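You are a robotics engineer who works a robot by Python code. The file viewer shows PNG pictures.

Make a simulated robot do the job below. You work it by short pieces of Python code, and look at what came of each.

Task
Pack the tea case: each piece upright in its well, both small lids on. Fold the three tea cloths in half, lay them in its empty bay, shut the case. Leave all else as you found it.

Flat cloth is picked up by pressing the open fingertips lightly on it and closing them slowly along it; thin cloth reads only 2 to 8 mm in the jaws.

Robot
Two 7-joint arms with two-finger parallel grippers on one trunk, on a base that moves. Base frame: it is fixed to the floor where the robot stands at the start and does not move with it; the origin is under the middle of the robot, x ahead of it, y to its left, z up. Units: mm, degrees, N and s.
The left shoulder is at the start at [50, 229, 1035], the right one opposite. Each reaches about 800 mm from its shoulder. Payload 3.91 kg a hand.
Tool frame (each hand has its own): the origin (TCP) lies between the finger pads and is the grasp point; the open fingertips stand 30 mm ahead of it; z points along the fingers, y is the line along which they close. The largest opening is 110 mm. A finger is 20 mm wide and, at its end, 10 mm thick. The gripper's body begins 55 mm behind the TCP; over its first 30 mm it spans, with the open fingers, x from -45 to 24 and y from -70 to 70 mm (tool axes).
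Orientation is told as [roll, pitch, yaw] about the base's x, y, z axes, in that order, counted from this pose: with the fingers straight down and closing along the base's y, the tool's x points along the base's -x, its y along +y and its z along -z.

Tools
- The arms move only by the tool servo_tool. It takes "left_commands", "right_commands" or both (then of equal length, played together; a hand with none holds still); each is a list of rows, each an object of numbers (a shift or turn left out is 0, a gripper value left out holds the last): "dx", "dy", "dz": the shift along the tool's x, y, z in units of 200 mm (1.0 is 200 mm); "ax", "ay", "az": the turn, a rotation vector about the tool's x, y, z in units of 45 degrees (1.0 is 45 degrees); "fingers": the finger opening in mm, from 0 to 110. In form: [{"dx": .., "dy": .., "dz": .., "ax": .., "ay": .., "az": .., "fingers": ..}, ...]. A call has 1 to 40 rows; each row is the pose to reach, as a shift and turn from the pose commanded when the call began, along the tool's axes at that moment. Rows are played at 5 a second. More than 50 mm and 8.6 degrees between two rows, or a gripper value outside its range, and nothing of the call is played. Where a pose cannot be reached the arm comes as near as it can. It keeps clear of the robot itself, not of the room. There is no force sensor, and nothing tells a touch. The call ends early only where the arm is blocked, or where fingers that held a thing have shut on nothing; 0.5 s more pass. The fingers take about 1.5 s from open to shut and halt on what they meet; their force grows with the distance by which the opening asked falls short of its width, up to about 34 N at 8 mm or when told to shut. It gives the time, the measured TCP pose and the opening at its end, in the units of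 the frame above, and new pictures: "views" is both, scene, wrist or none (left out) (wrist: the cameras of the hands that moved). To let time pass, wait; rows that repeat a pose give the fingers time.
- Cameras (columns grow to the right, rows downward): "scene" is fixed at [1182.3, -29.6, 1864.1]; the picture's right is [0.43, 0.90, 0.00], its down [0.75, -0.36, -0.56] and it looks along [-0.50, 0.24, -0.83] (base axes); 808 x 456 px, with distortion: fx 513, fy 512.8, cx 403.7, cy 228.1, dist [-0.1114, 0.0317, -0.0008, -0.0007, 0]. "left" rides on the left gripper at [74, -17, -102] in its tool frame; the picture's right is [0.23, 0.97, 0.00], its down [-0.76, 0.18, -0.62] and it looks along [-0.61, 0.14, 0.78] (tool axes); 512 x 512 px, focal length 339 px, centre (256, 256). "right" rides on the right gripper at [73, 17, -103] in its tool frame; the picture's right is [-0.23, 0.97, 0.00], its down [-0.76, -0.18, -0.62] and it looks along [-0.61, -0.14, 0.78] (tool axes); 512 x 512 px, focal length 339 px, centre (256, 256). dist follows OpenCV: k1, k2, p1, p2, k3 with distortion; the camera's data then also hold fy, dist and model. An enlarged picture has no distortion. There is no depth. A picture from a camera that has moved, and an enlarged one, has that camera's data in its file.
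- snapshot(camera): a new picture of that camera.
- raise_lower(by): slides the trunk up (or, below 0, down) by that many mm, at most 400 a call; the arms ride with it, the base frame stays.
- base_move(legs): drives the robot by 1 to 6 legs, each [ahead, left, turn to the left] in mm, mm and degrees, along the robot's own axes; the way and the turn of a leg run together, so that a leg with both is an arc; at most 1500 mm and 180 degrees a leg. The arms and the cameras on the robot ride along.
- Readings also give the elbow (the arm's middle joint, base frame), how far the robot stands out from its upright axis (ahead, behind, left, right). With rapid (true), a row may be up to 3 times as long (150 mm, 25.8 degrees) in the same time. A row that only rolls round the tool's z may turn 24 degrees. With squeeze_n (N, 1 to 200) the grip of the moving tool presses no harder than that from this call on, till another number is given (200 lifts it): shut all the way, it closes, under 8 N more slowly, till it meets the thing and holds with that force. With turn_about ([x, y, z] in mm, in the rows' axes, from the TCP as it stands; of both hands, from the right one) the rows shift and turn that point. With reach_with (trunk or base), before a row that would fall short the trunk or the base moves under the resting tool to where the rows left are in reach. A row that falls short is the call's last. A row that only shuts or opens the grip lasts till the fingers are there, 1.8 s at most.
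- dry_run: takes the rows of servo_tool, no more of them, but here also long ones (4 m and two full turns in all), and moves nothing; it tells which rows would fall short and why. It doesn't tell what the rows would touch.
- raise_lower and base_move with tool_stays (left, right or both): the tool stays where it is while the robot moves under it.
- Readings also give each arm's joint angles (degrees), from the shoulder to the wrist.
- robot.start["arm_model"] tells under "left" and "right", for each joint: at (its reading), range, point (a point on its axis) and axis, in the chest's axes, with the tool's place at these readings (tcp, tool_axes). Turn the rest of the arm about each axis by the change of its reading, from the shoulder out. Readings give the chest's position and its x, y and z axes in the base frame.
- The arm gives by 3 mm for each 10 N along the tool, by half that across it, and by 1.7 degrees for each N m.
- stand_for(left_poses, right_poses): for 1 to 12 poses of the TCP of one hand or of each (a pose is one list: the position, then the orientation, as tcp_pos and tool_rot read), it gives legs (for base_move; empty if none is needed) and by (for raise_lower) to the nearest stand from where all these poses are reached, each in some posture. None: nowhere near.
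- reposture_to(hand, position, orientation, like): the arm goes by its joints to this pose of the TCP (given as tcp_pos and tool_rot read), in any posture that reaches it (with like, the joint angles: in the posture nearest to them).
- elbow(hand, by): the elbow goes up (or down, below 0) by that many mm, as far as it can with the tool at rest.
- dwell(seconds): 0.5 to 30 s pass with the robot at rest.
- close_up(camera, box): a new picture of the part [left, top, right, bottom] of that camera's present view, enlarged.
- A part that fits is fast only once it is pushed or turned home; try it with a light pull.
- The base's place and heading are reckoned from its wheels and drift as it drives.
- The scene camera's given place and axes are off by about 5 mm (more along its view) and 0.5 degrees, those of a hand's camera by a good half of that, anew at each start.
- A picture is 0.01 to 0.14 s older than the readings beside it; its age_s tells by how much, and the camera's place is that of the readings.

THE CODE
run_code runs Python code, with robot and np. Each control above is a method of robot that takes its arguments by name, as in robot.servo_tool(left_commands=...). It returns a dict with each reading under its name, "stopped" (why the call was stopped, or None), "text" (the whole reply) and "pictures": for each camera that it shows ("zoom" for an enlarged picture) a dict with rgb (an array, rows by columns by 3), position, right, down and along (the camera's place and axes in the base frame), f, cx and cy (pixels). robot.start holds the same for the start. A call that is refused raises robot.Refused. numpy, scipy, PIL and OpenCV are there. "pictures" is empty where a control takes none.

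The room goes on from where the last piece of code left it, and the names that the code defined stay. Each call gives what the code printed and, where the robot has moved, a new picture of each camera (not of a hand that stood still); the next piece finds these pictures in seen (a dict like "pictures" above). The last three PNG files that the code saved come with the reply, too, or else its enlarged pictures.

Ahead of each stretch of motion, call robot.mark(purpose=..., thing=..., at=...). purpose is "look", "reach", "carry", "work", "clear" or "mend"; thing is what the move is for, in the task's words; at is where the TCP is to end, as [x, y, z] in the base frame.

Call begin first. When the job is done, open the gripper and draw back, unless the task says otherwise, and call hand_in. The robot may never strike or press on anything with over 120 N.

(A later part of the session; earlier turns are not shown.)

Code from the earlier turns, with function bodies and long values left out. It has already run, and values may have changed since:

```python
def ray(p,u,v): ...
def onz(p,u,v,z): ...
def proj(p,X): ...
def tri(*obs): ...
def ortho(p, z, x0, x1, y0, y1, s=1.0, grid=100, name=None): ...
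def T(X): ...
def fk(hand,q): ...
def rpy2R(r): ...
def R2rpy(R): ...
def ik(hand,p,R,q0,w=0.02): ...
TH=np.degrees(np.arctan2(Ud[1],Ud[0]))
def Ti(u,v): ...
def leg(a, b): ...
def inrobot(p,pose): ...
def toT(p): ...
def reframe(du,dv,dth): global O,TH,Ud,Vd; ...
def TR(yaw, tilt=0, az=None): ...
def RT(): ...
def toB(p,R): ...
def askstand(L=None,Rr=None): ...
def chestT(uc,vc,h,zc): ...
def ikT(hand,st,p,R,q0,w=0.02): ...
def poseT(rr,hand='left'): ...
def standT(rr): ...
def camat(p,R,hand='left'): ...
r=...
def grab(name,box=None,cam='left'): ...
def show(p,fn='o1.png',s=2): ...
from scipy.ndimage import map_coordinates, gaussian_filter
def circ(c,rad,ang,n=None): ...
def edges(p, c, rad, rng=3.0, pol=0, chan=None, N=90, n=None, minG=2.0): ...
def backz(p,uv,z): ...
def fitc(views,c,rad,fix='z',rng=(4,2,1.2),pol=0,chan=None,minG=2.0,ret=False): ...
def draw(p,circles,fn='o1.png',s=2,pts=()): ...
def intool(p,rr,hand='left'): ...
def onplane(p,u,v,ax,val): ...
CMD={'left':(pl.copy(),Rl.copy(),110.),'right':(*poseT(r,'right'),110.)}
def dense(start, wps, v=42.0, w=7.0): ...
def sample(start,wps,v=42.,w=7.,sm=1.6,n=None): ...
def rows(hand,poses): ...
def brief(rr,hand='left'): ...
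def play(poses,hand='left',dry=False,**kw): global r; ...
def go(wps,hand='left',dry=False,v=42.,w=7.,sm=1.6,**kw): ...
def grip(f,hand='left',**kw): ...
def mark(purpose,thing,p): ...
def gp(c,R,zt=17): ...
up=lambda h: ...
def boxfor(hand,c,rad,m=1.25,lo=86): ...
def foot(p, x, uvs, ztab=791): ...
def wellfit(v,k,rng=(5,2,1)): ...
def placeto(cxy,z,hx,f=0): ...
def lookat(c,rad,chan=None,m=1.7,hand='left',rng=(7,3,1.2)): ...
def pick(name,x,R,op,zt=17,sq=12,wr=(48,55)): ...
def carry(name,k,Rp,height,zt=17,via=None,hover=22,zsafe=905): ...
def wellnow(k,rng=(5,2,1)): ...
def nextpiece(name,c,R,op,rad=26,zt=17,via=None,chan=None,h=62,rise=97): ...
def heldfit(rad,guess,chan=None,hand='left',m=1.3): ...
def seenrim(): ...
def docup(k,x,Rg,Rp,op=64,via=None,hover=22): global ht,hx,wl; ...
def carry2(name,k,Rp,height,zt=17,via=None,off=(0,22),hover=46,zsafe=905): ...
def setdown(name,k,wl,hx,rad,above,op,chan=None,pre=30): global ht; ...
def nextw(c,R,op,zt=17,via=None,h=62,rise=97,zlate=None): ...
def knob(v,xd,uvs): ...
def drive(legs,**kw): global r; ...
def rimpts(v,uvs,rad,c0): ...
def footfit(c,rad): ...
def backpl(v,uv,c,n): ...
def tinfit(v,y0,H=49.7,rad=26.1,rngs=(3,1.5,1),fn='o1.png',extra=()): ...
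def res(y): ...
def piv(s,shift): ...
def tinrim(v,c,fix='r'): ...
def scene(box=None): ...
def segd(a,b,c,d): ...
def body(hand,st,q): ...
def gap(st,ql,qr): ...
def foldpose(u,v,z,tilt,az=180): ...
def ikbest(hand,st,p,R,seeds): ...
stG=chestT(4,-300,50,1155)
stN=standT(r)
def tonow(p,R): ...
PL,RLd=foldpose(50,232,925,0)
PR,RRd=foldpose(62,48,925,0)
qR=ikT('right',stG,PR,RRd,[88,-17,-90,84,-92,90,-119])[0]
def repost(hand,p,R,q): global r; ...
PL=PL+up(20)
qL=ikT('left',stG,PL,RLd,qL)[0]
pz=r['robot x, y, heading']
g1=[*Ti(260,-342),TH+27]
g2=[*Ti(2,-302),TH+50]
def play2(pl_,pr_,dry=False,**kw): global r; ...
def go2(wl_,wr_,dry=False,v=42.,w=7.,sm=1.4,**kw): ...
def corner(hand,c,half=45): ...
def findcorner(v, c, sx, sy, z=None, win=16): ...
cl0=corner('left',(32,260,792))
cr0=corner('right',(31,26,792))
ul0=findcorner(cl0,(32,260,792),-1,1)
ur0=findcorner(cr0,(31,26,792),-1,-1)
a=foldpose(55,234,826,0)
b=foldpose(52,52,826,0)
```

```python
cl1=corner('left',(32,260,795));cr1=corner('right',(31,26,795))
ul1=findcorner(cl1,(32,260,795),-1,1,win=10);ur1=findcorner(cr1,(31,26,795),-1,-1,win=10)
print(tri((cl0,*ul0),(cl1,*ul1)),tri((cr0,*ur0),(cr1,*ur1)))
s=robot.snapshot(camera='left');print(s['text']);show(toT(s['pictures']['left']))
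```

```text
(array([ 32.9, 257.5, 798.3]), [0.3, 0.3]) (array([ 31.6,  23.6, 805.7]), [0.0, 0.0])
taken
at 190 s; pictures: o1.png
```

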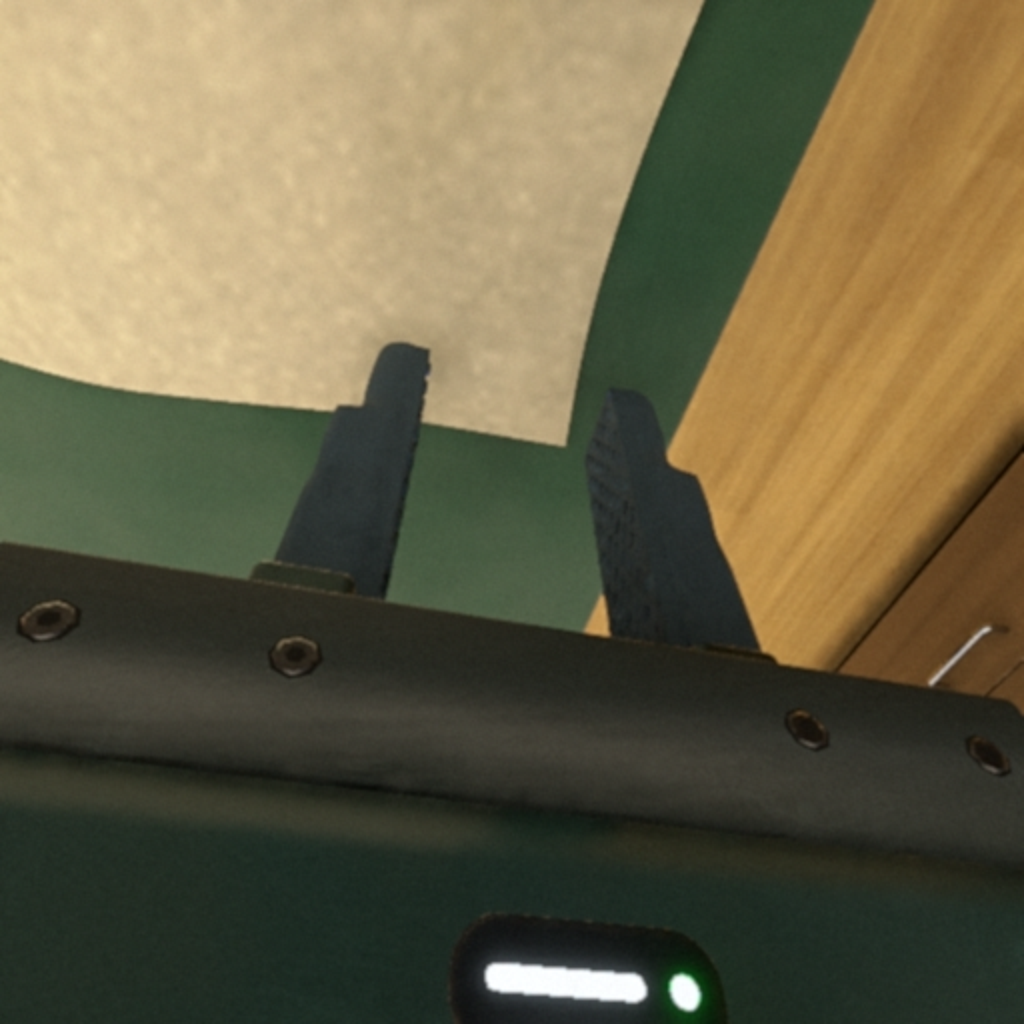

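```python
a=foldpose(57,234,794,0);b=foldpose(54,52,794,0)
mark('reach','beige cloth',a[0])
go2([(a[0]+up(8),a[1],32,22),(*a,32,8)],[(b[0]+up(8),b[1],32,22),(*b,32,8)],sm=1.0)
show(grab('a',[130,90,390,350]),'o1.png');show(grab('a',[130,90,390,350],'right'),'o2.png')
```

```text
t=190.9 left tcp [ 56.2 233.2 835.9] err [-0.8 -0.8 11.9] 0.6 w 31.6 q [ 57.  58. -71. 102.  71. -83.  81.] elb [-236.  170. 1064.] chest z 1156.5 
t=190.9 right tcp [ 53.6  51.8 833.9] err [-0.4 -0.2  9.9] 0.3 w 31.8 q [  76.  -20. -104.   77. -101.   79. -121.] elb [ 295. -114. 1085.] chest z 1156.5
at 191 s; pictures: scene, right, left, o1.png, o2.png
```

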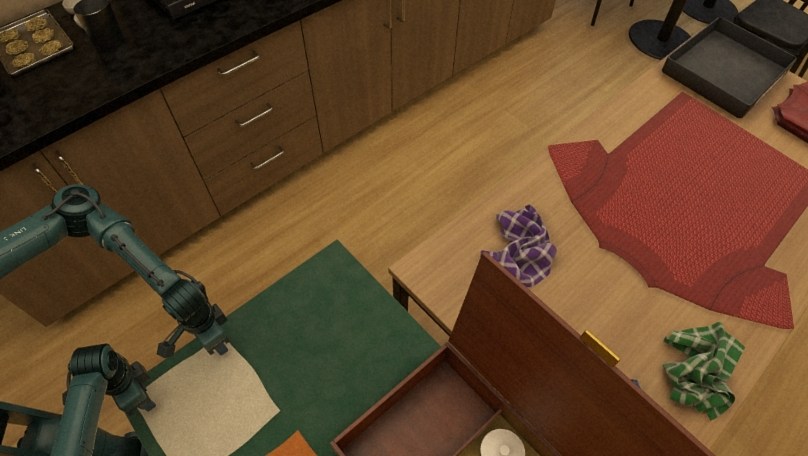

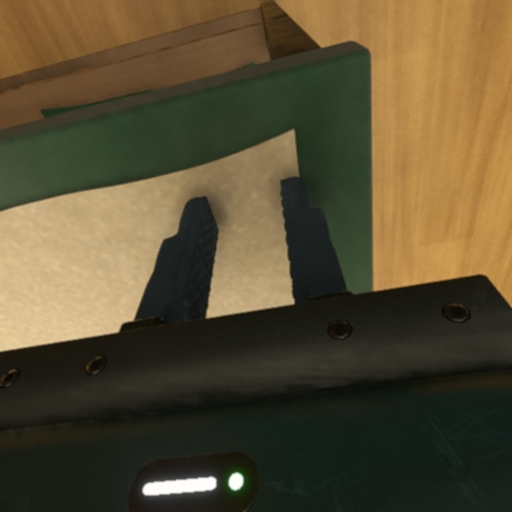

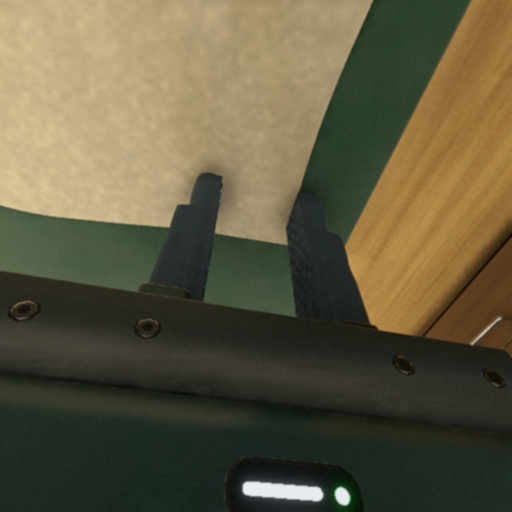

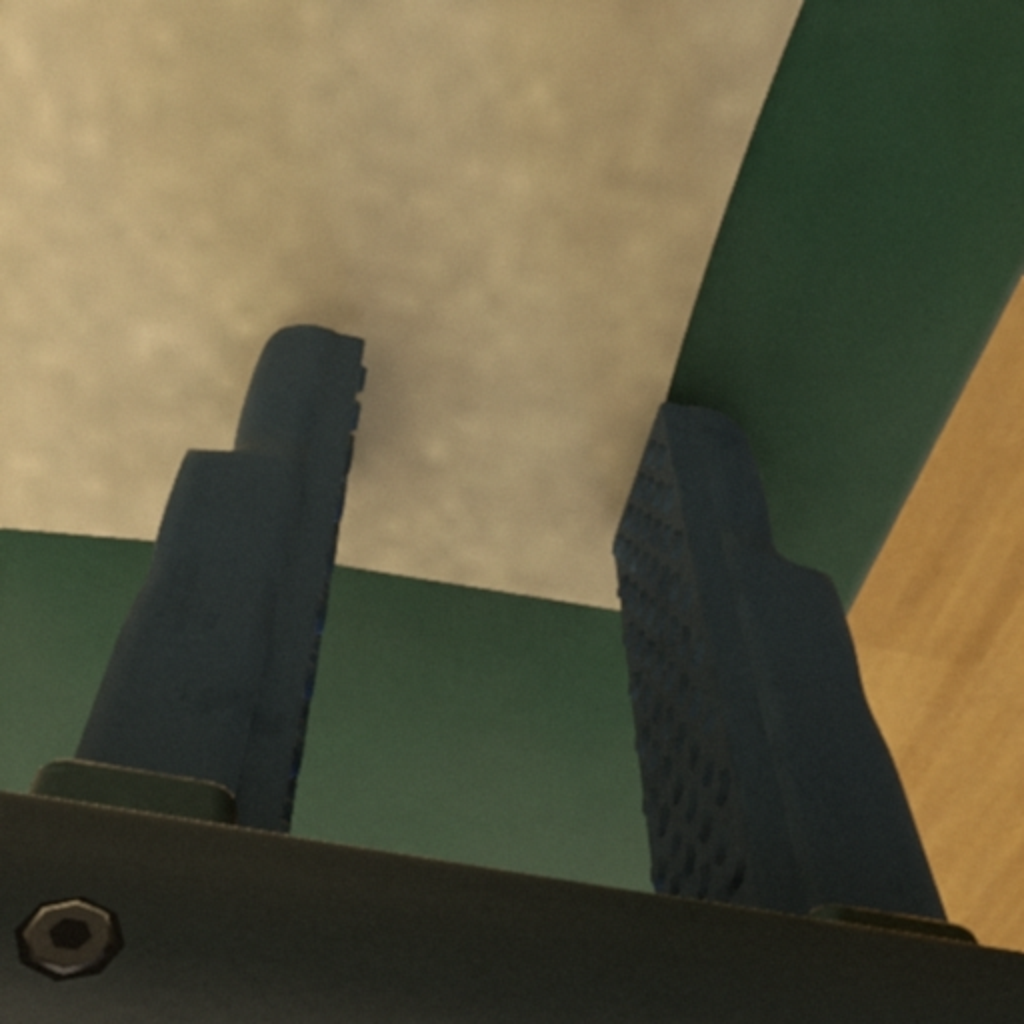

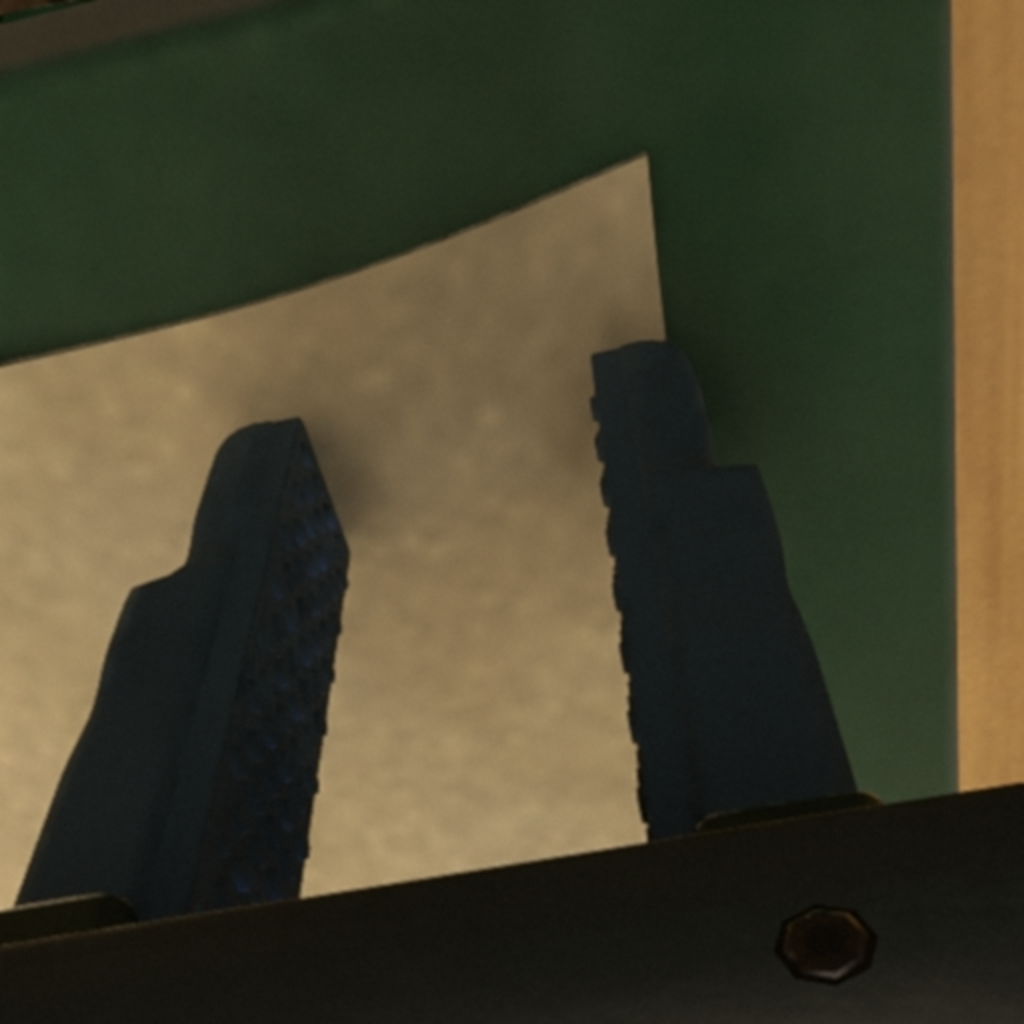

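```python
a=foldpose(57,234,803.6,0);b=foldpose(54,52,801.8,0)
mark('work','beige cloth',a[0])
ops=[32,27,22,17,12,6,0,0]
play2([(*a,o) for o in ops],[(*b,o) for o in ops],squeeze_n=200)
show(grab('a',[130,90,390,350]),'o1.png');show(grab('a',[130,90,390,350],'right'),'o2.png');show(scene([100,300,330,456]),'o3.png',1.5)
```

```text
t=193.6 left tcp [ 58.4 233.  836.4] err [ 1.4 -1.   2.8] 0.3 w 8.0 q [ 58.  58. -73. 102.  72. -83.  82.] elb [-233.  173. 1067.] chest z 1156.0 
t=193.6 right tcp [ 53.   51.5 834.1] err [-1.  -0.5  2.3] 0.4 w 0.0 q [  77.  -20. -103.   78. -101.   79. -121.] elb [ 297. -114. 1086.] chest z 1156.0
at 194 s; pictures: scene, right, left, o1.png, o2.png, o3.png
```

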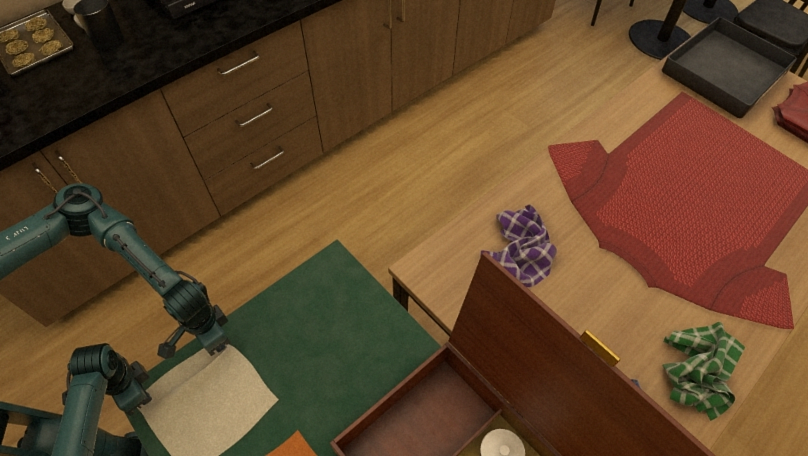

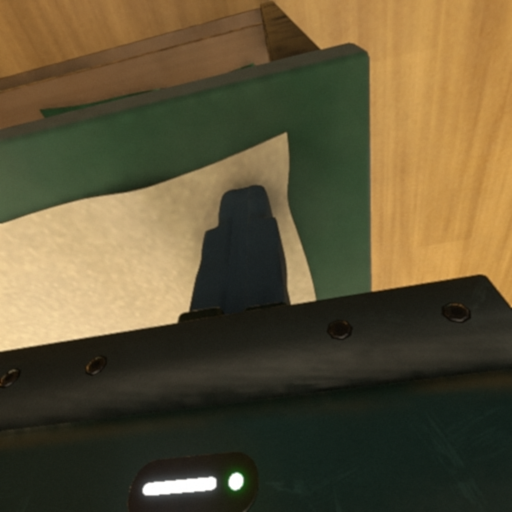

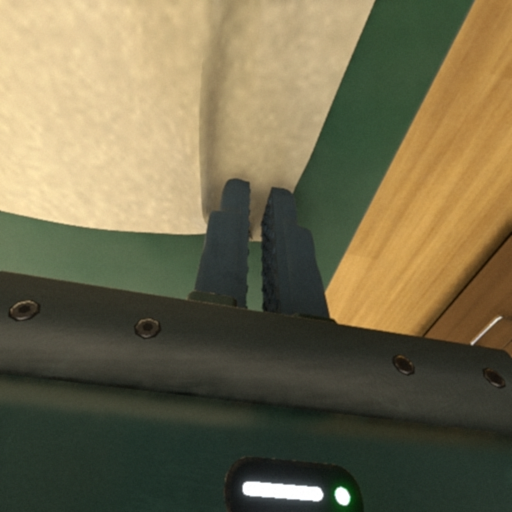

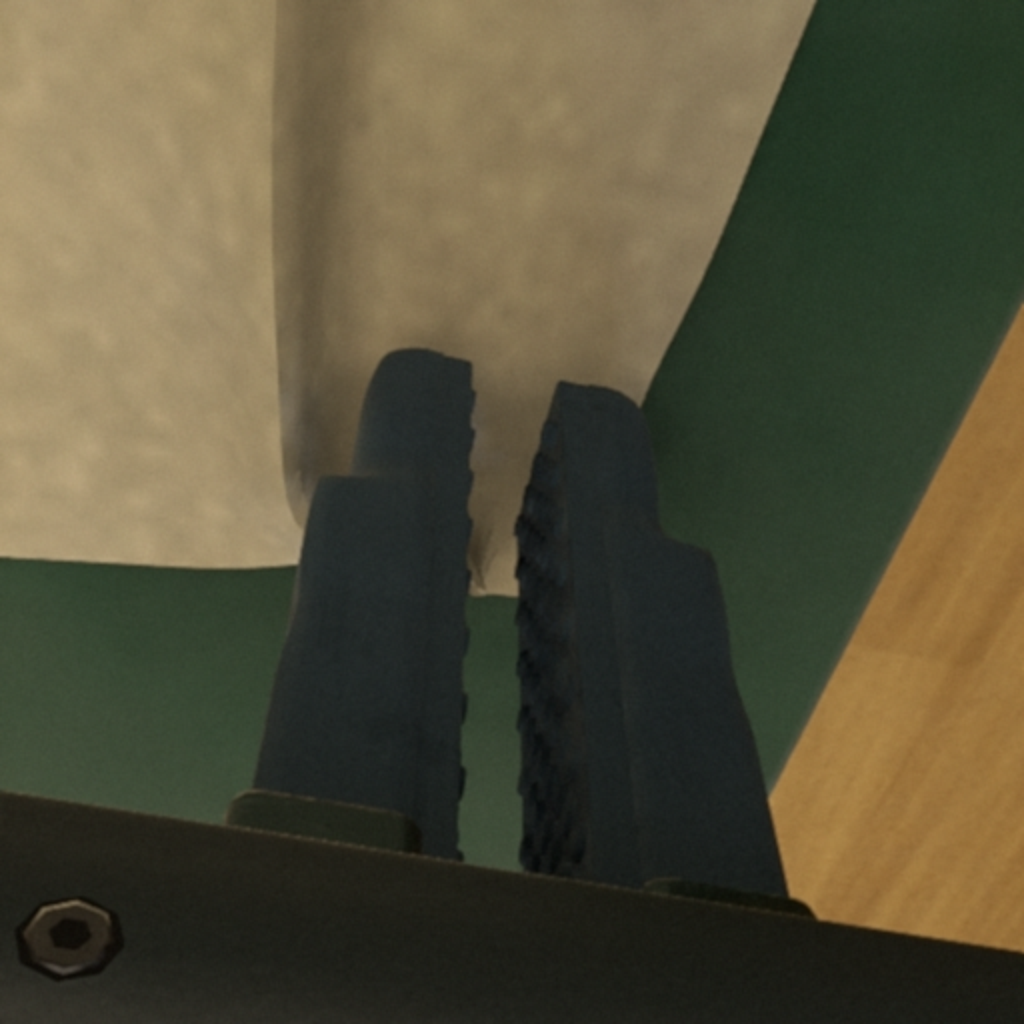

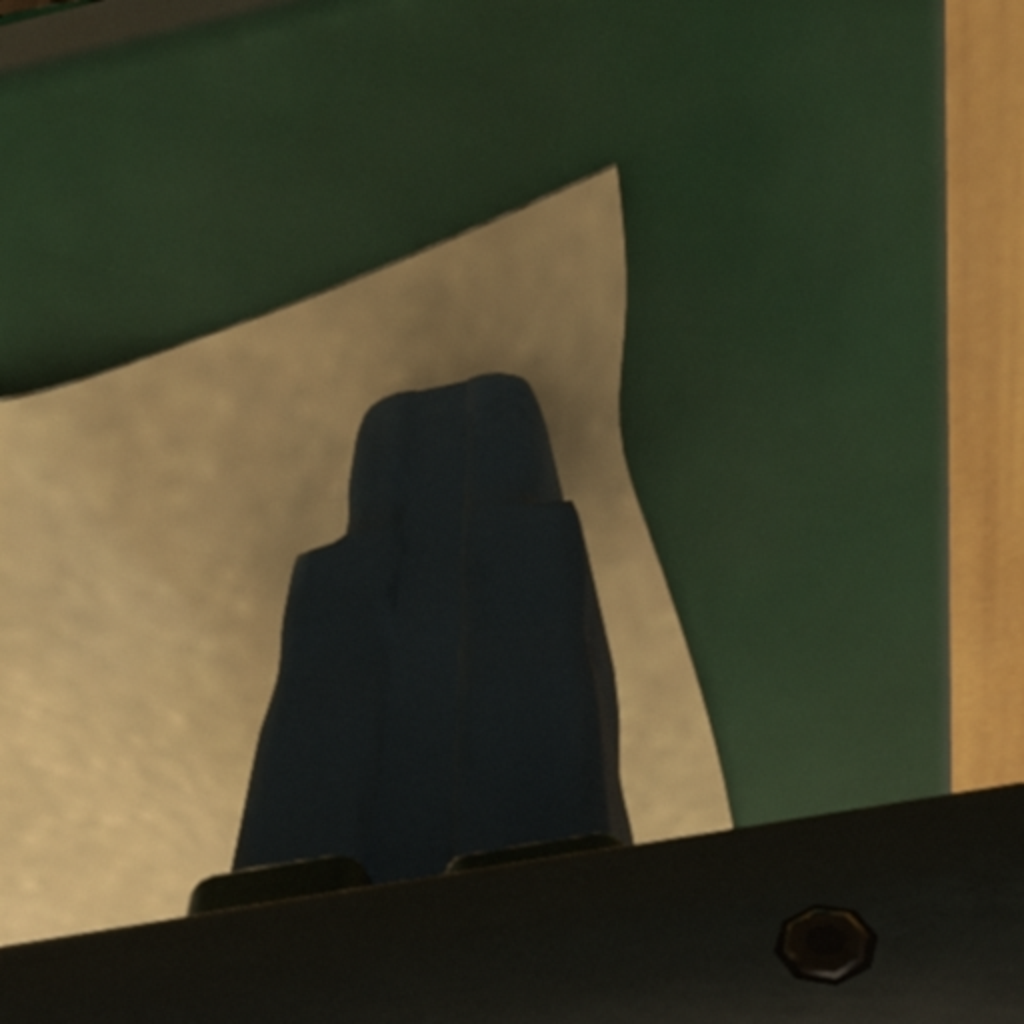

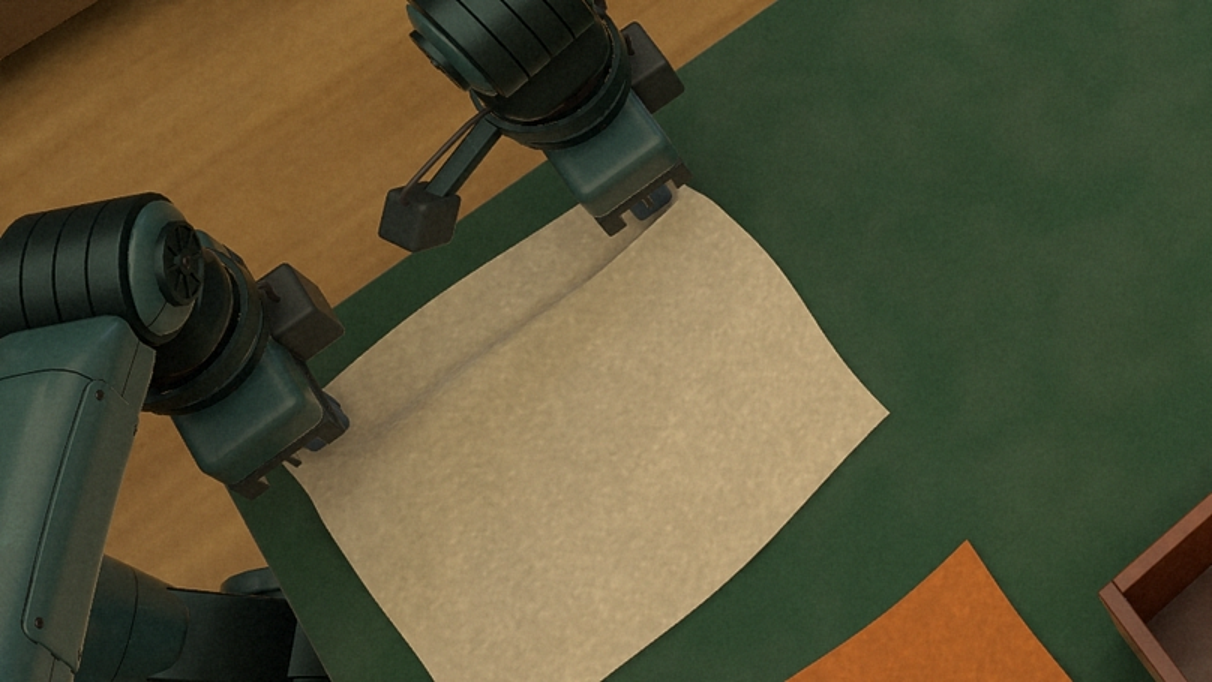

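```python
a=foldpose(58,234,828,0);b=foldpose(60,52,816,0)
mark('mend','beige cloth',b[0])
play2([(CMD['left'][0]+up(8),a[1],0),(CMD['left'][0]+up(18),a[1],0),(*a,0)],[(CMD['right'][0]+up(9),b[1],0),(*b,30),(*b,56)])
show(grab('a',[90,50,430,390]),'o1.png');show(grab('a',[90,50,430,390],'right'),'o2.png');show(scene([100,300,330,456]),'o3.png',1.5)
```

```text
t=195.2 left tcp [ 59.  233.5 857.7] err [ 1.  -0.5 -0.3] 0.4 w 7.6 q [ 60.  59. -72. 103.  74. -86.  82.] elb [-233.  175. 1074.] chest z 1155.9 
t=195.2 right tcp [ 59.7  51.8 846.3] err [-0.3 -0.2  0.3] 0.2 w 55.4 q [  78.  -18. -102.   79. -100.   80. -120.] elb [ 305. -115. 1093.] chest z 1155.9
at 195 s; pictures: scene, right, left, o1.png, o2.png, o3.png
```

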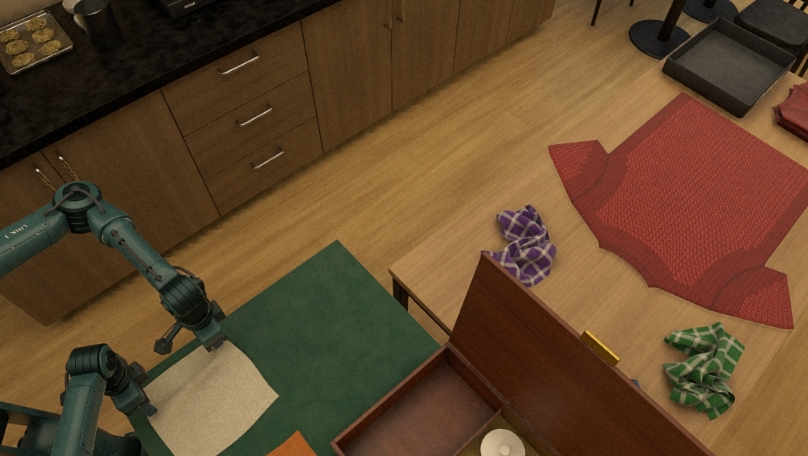

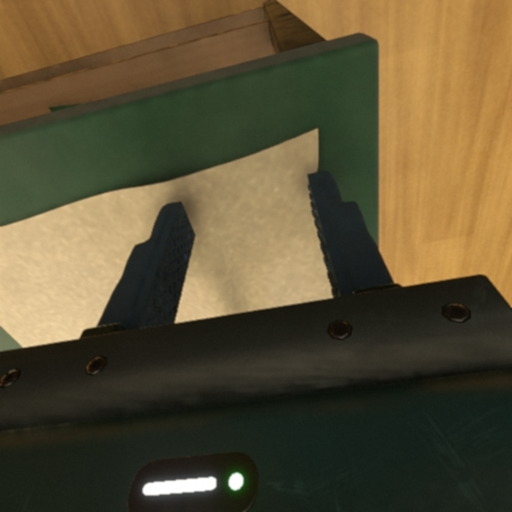

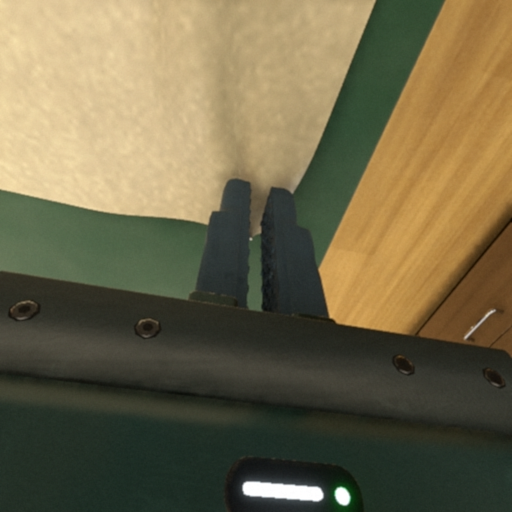

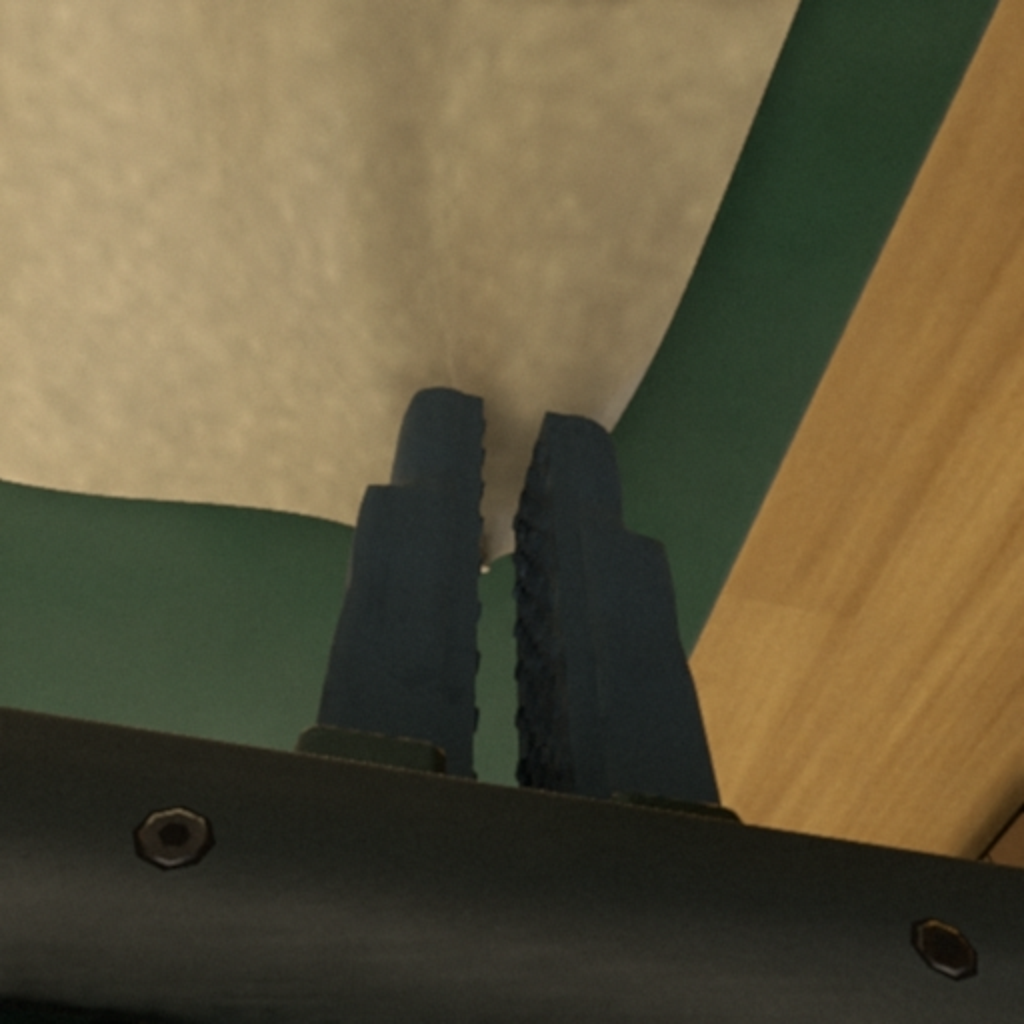

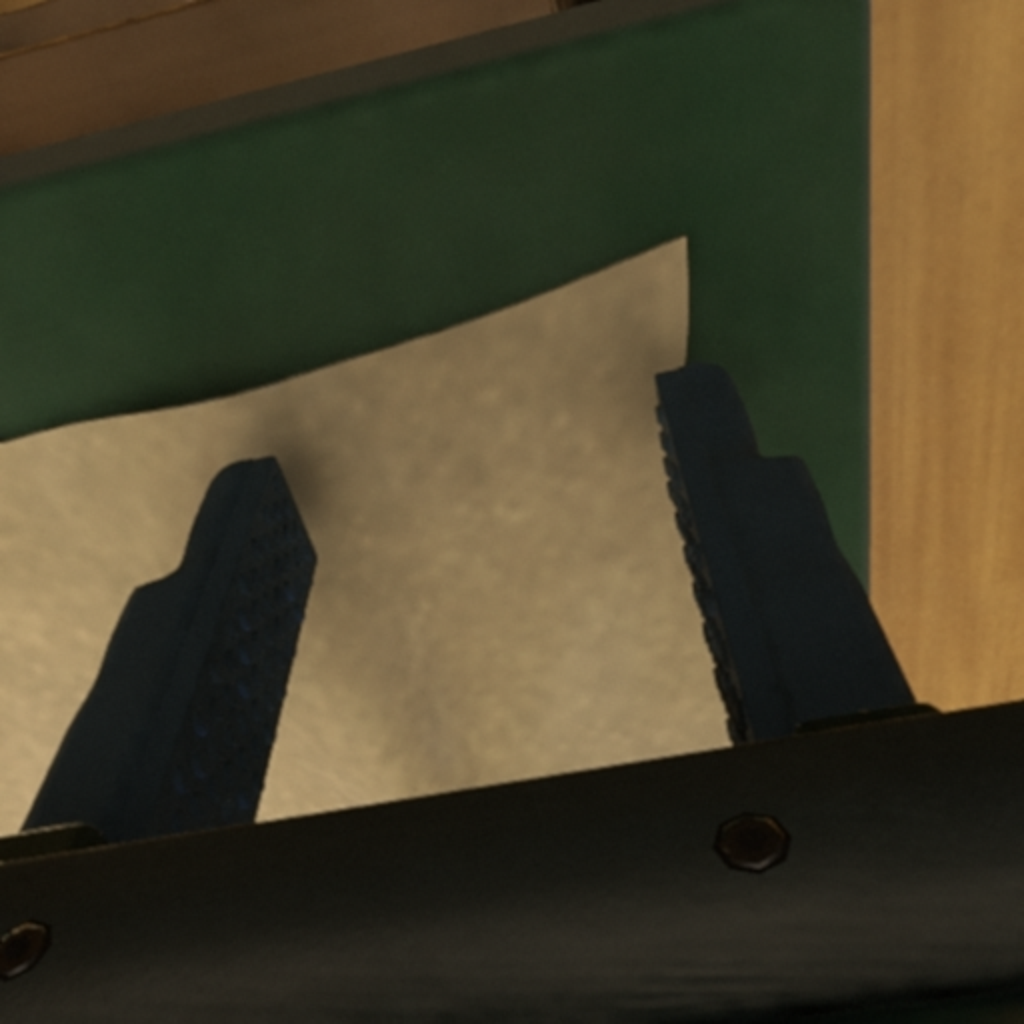

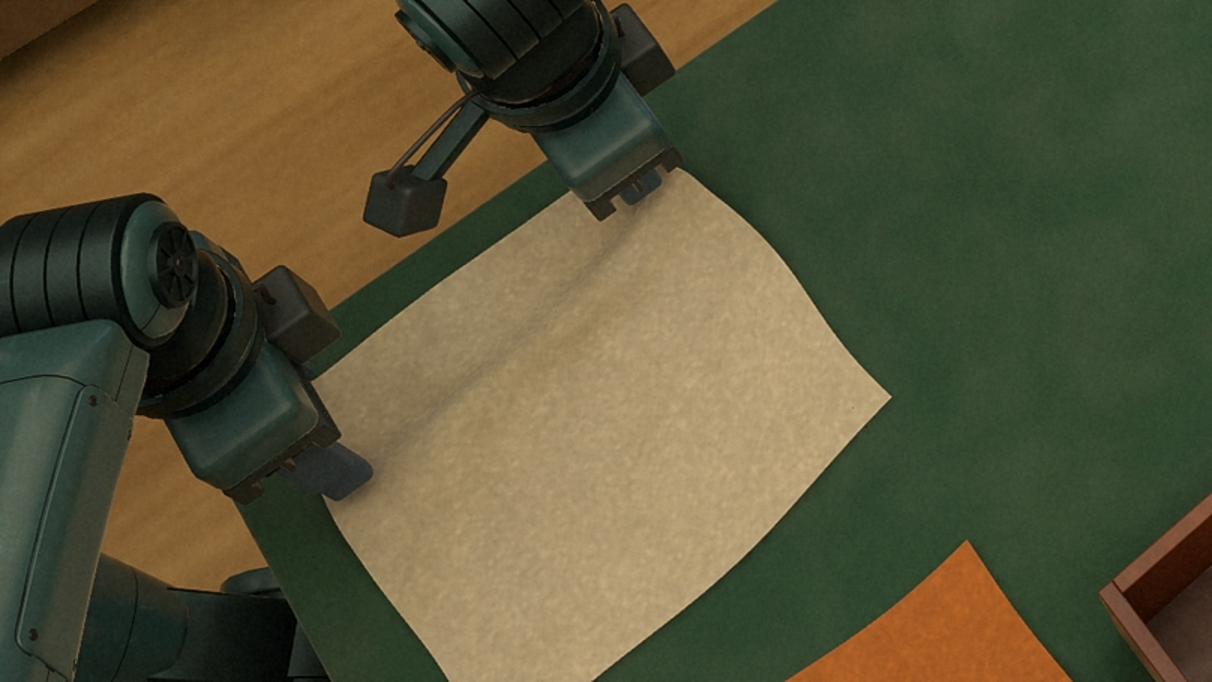

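```python
vr=grab('a',cam='right');print([onz(vr,*uv,797) for uv in[(318,128),(319,150),(318,170)]])
b=foldpose(61,52,801.3,0)
mark('mend','beige cloth',b[0])
play([(b[0]+up(6),b[1],52),(*b,52)]+[(*b,o) for o in(46,40,34,28,22,16,10,4,0)],'right')
show(grab('a',[90,50,430,390],'right'),'o2.png');show(scene([100,300,330,456]),'o3.png',1.5)
```

```text
[array([ 26.8,  32.6, 797. ]), array([ 27.6,  42.6, 797. ]), array([ 29.2,  52.3, 797. ])]
t=198.4 right tcp [ 59.   52.  834.6] err [-2.   0.   3.3] 0.2 w 21.1 q [  77.  -19. -103.   78. -100.   79. -121.] elb [ 301. -115. 1087.] chest z 1155.8 STOP stopped in row 7 (right hand): the held thing left the tool; the commanded pose is now the measured one
clock: 198.4
left_tcp_pos: [644.4, -206.4, 857.7]
left_tool_rot: [0.4, 0.0, 107.0]
left_gripper_width: 7.6
left_joint angles: [60.3, 58.8, -71.7, 102.9, 73.7, -86.5, 82.1]
left_elbow: [383.0, -348.9, 1073.9]
right_tcp_pos: [698.1, -379.8, 834.6]
right_tool_rot: [0.0, -0.2, 107.2]
right_gripper_width: 21.1
right_joint angles: [77.0, -18.7, -103.4, 78.2, -100.5, 78.6, -120.7]
right_elbow: [978.8, -468.0, 1086.9]
right joints allow a turn about the tool's z of: [300.0, -50.0]
trunk travel left (down, up): [-376.0, 127.0]
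robot x, y, heading: [748.0, -732.4, 66.8]
stands out: [490.0, 300.0, 550.0, 300.0]
chest position: [748.5, -728.1, 1155.8]
chest axes: [[0.3885, 0.9214, 0.0001], [-0.9214, 0.3885, 0.0001], [0.0, -0.0001, 1.0]]
stopped in row 7 (right hand): the held thing left the tool; the commanded pose is now the measured one
at 198 s; pictures: scene, right, o2.png, o3.png
```

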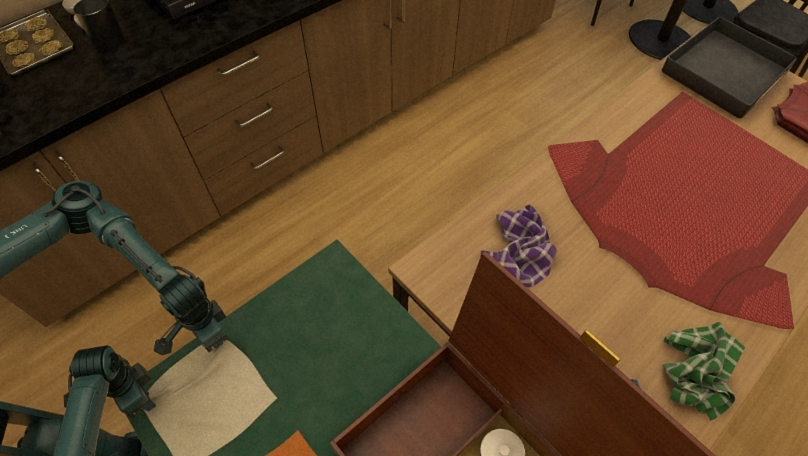

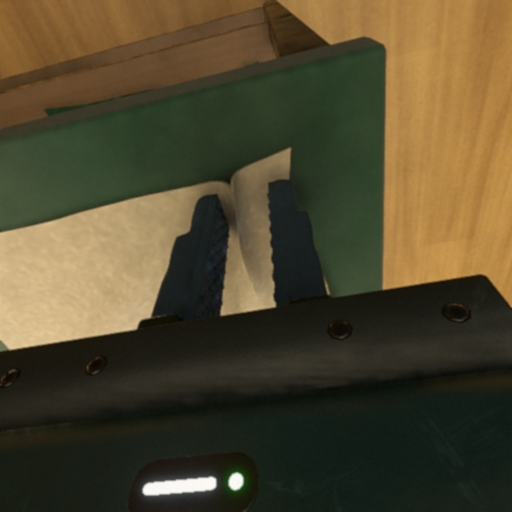

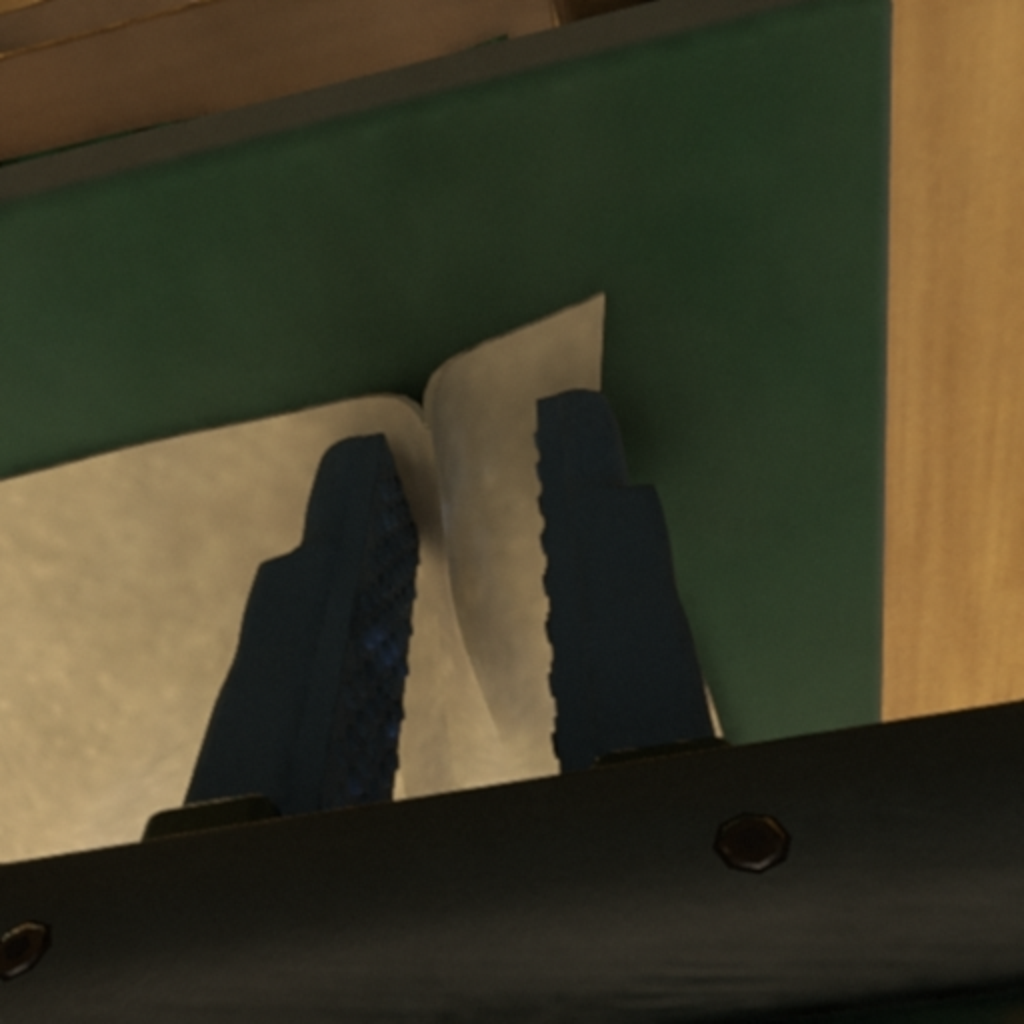

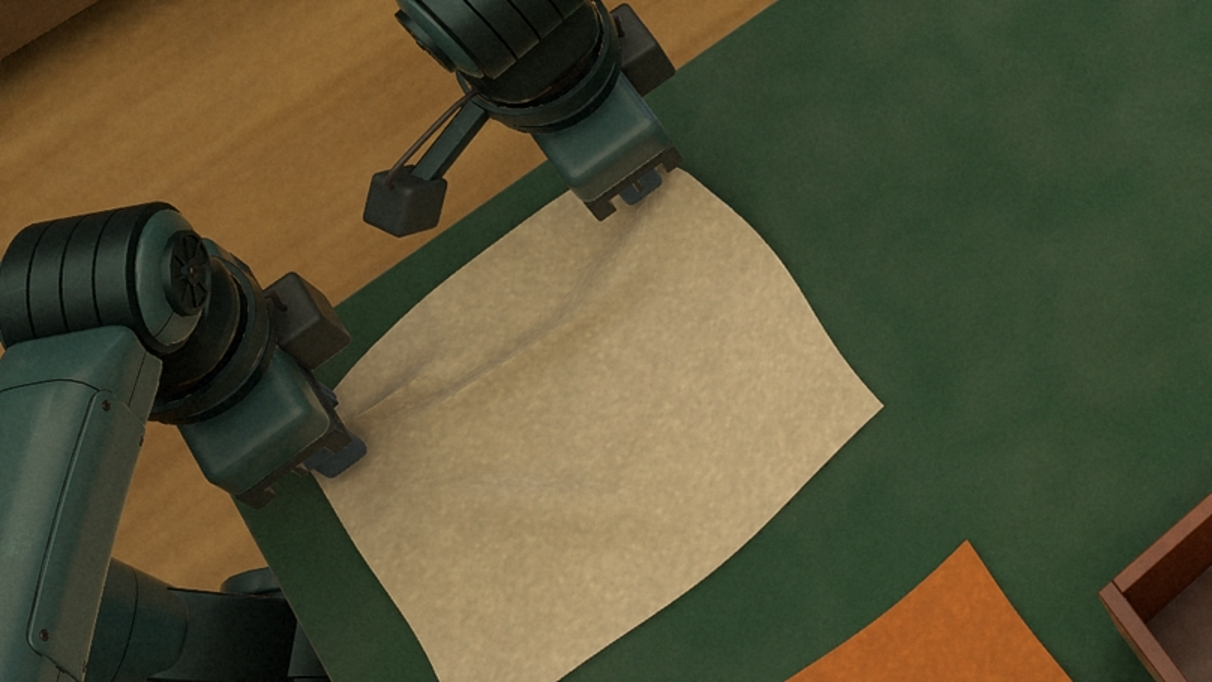

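```python
p,R=poseT(r,'right');b=(p-up(1.5),TR(90))
play([(*b,14),(*b,7),(*b,0)],'right')
show(grab('a',[90,50,430,390],'right'),'o2.png');show(scene([100,300,330,456]),'o3.png',1.5)
```

```text
t=204.1 right tcp [ 59.9  52.5 834.2] err [0.9 0.5 1.1] 0.2 w 8.0 q [  77.  -19. -104.   78. -100.   79. -121.] elb [ 301. -115. 1087.] chest z 1155.9
at 204 s; pictures: scene, right, o2.png, o3.png
```

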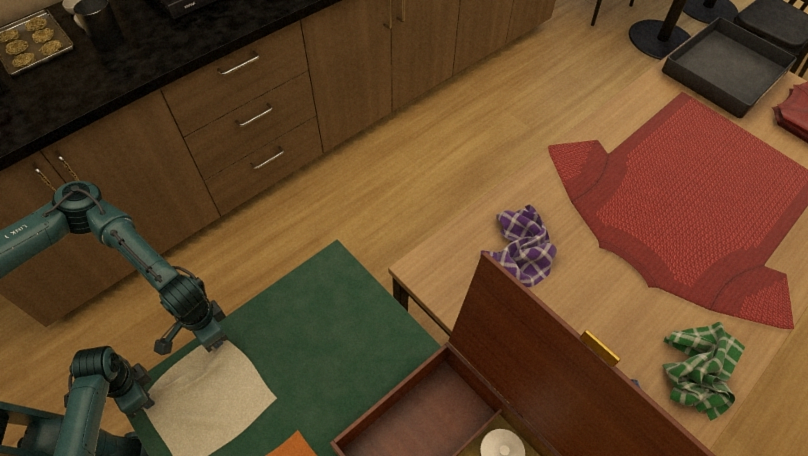

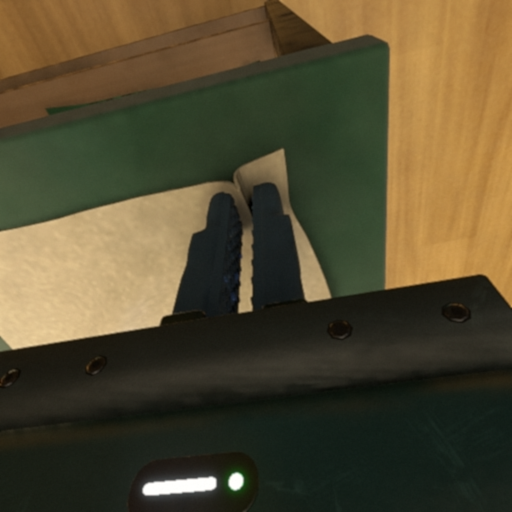

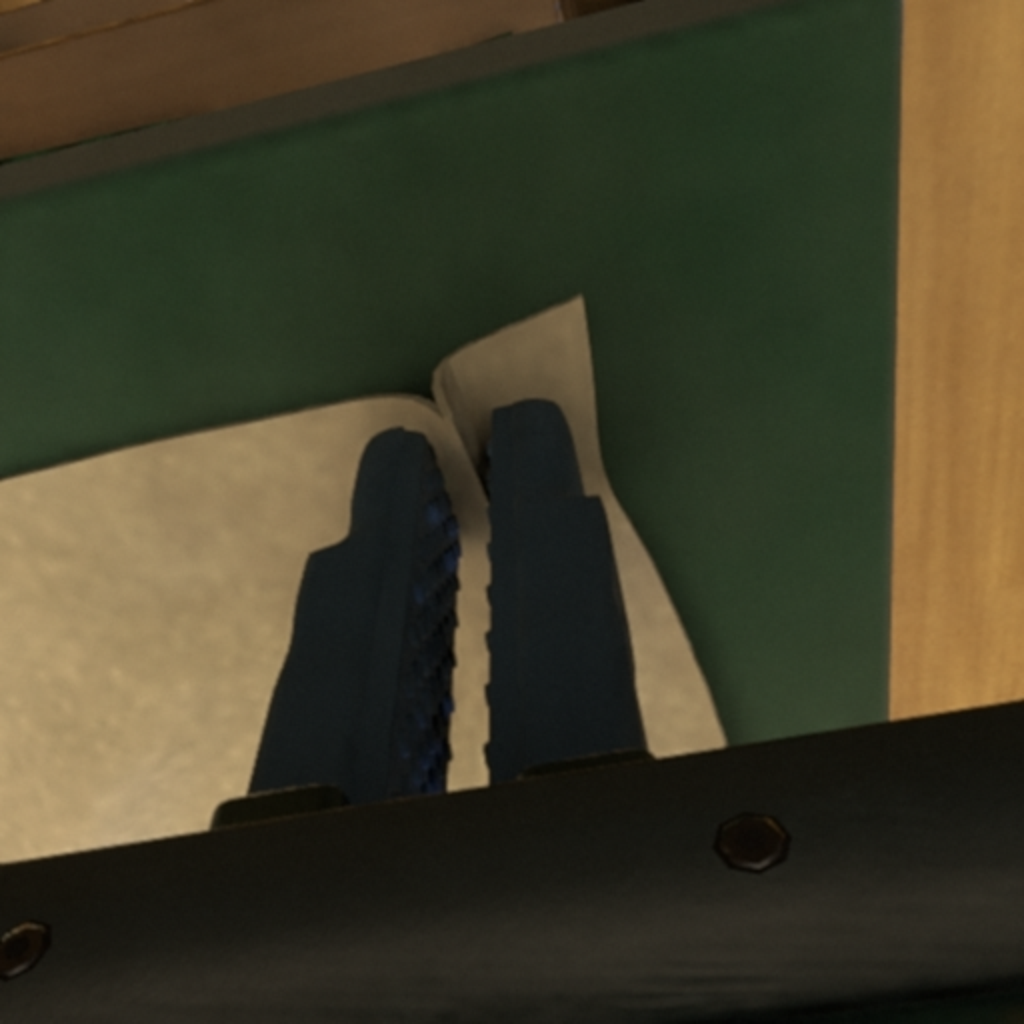

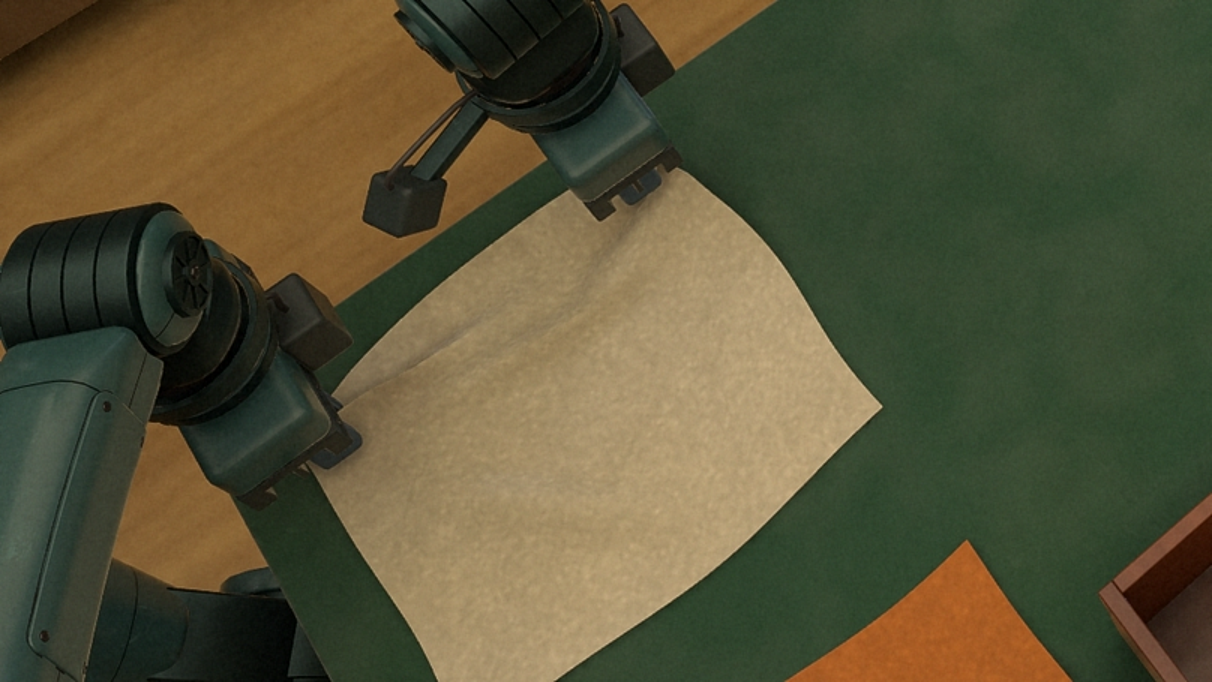

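```python
z=scene([100,300,330,456]);ortho(z,794,-20,330,-20,330,2.8,grid=25,name='o1.png')
def arcw(hand,pts,v_):
    return [(*foldpose(u,v_,z_,t,180),0,30) for u,z_,t in pts]
pts=[(72,848,2),(100,876,8),(132,884,14)]
wl_=arcw('left',pts,234);wr_=arcw('right',[(62,822,0)]+pts,53)
if 'every row' in go2(wl_,wr_,dry=True):
    mark('work','beige cloth',wl_[-1][0]);go2(wl_,wr_)
    show(scene([100,300,330,456]),'o3.png',1.5)
```

```text
6 every row is in reach
t=205.8 left tcp [140.5 233.8 912.7] err [ 1.3 -0.2 -0.4] 0.4 w 7.6 q [  75.   38.  -78.   85.   77. -105.   86.] elb [-111.  193. 1094.] chest z 1157.2 
t=205.8 right tcp [139.3  53.5 912.6] err [ 0.1  0.5 -0.5] 0.4 w 2.2 q [  81.    1.  -91.   89.  -90.   78. -132.] elb [ 397. -159. 1108.] chest z 1157.2
at 206 s; pictures: scene, right, left, o1.png, o3.png
```

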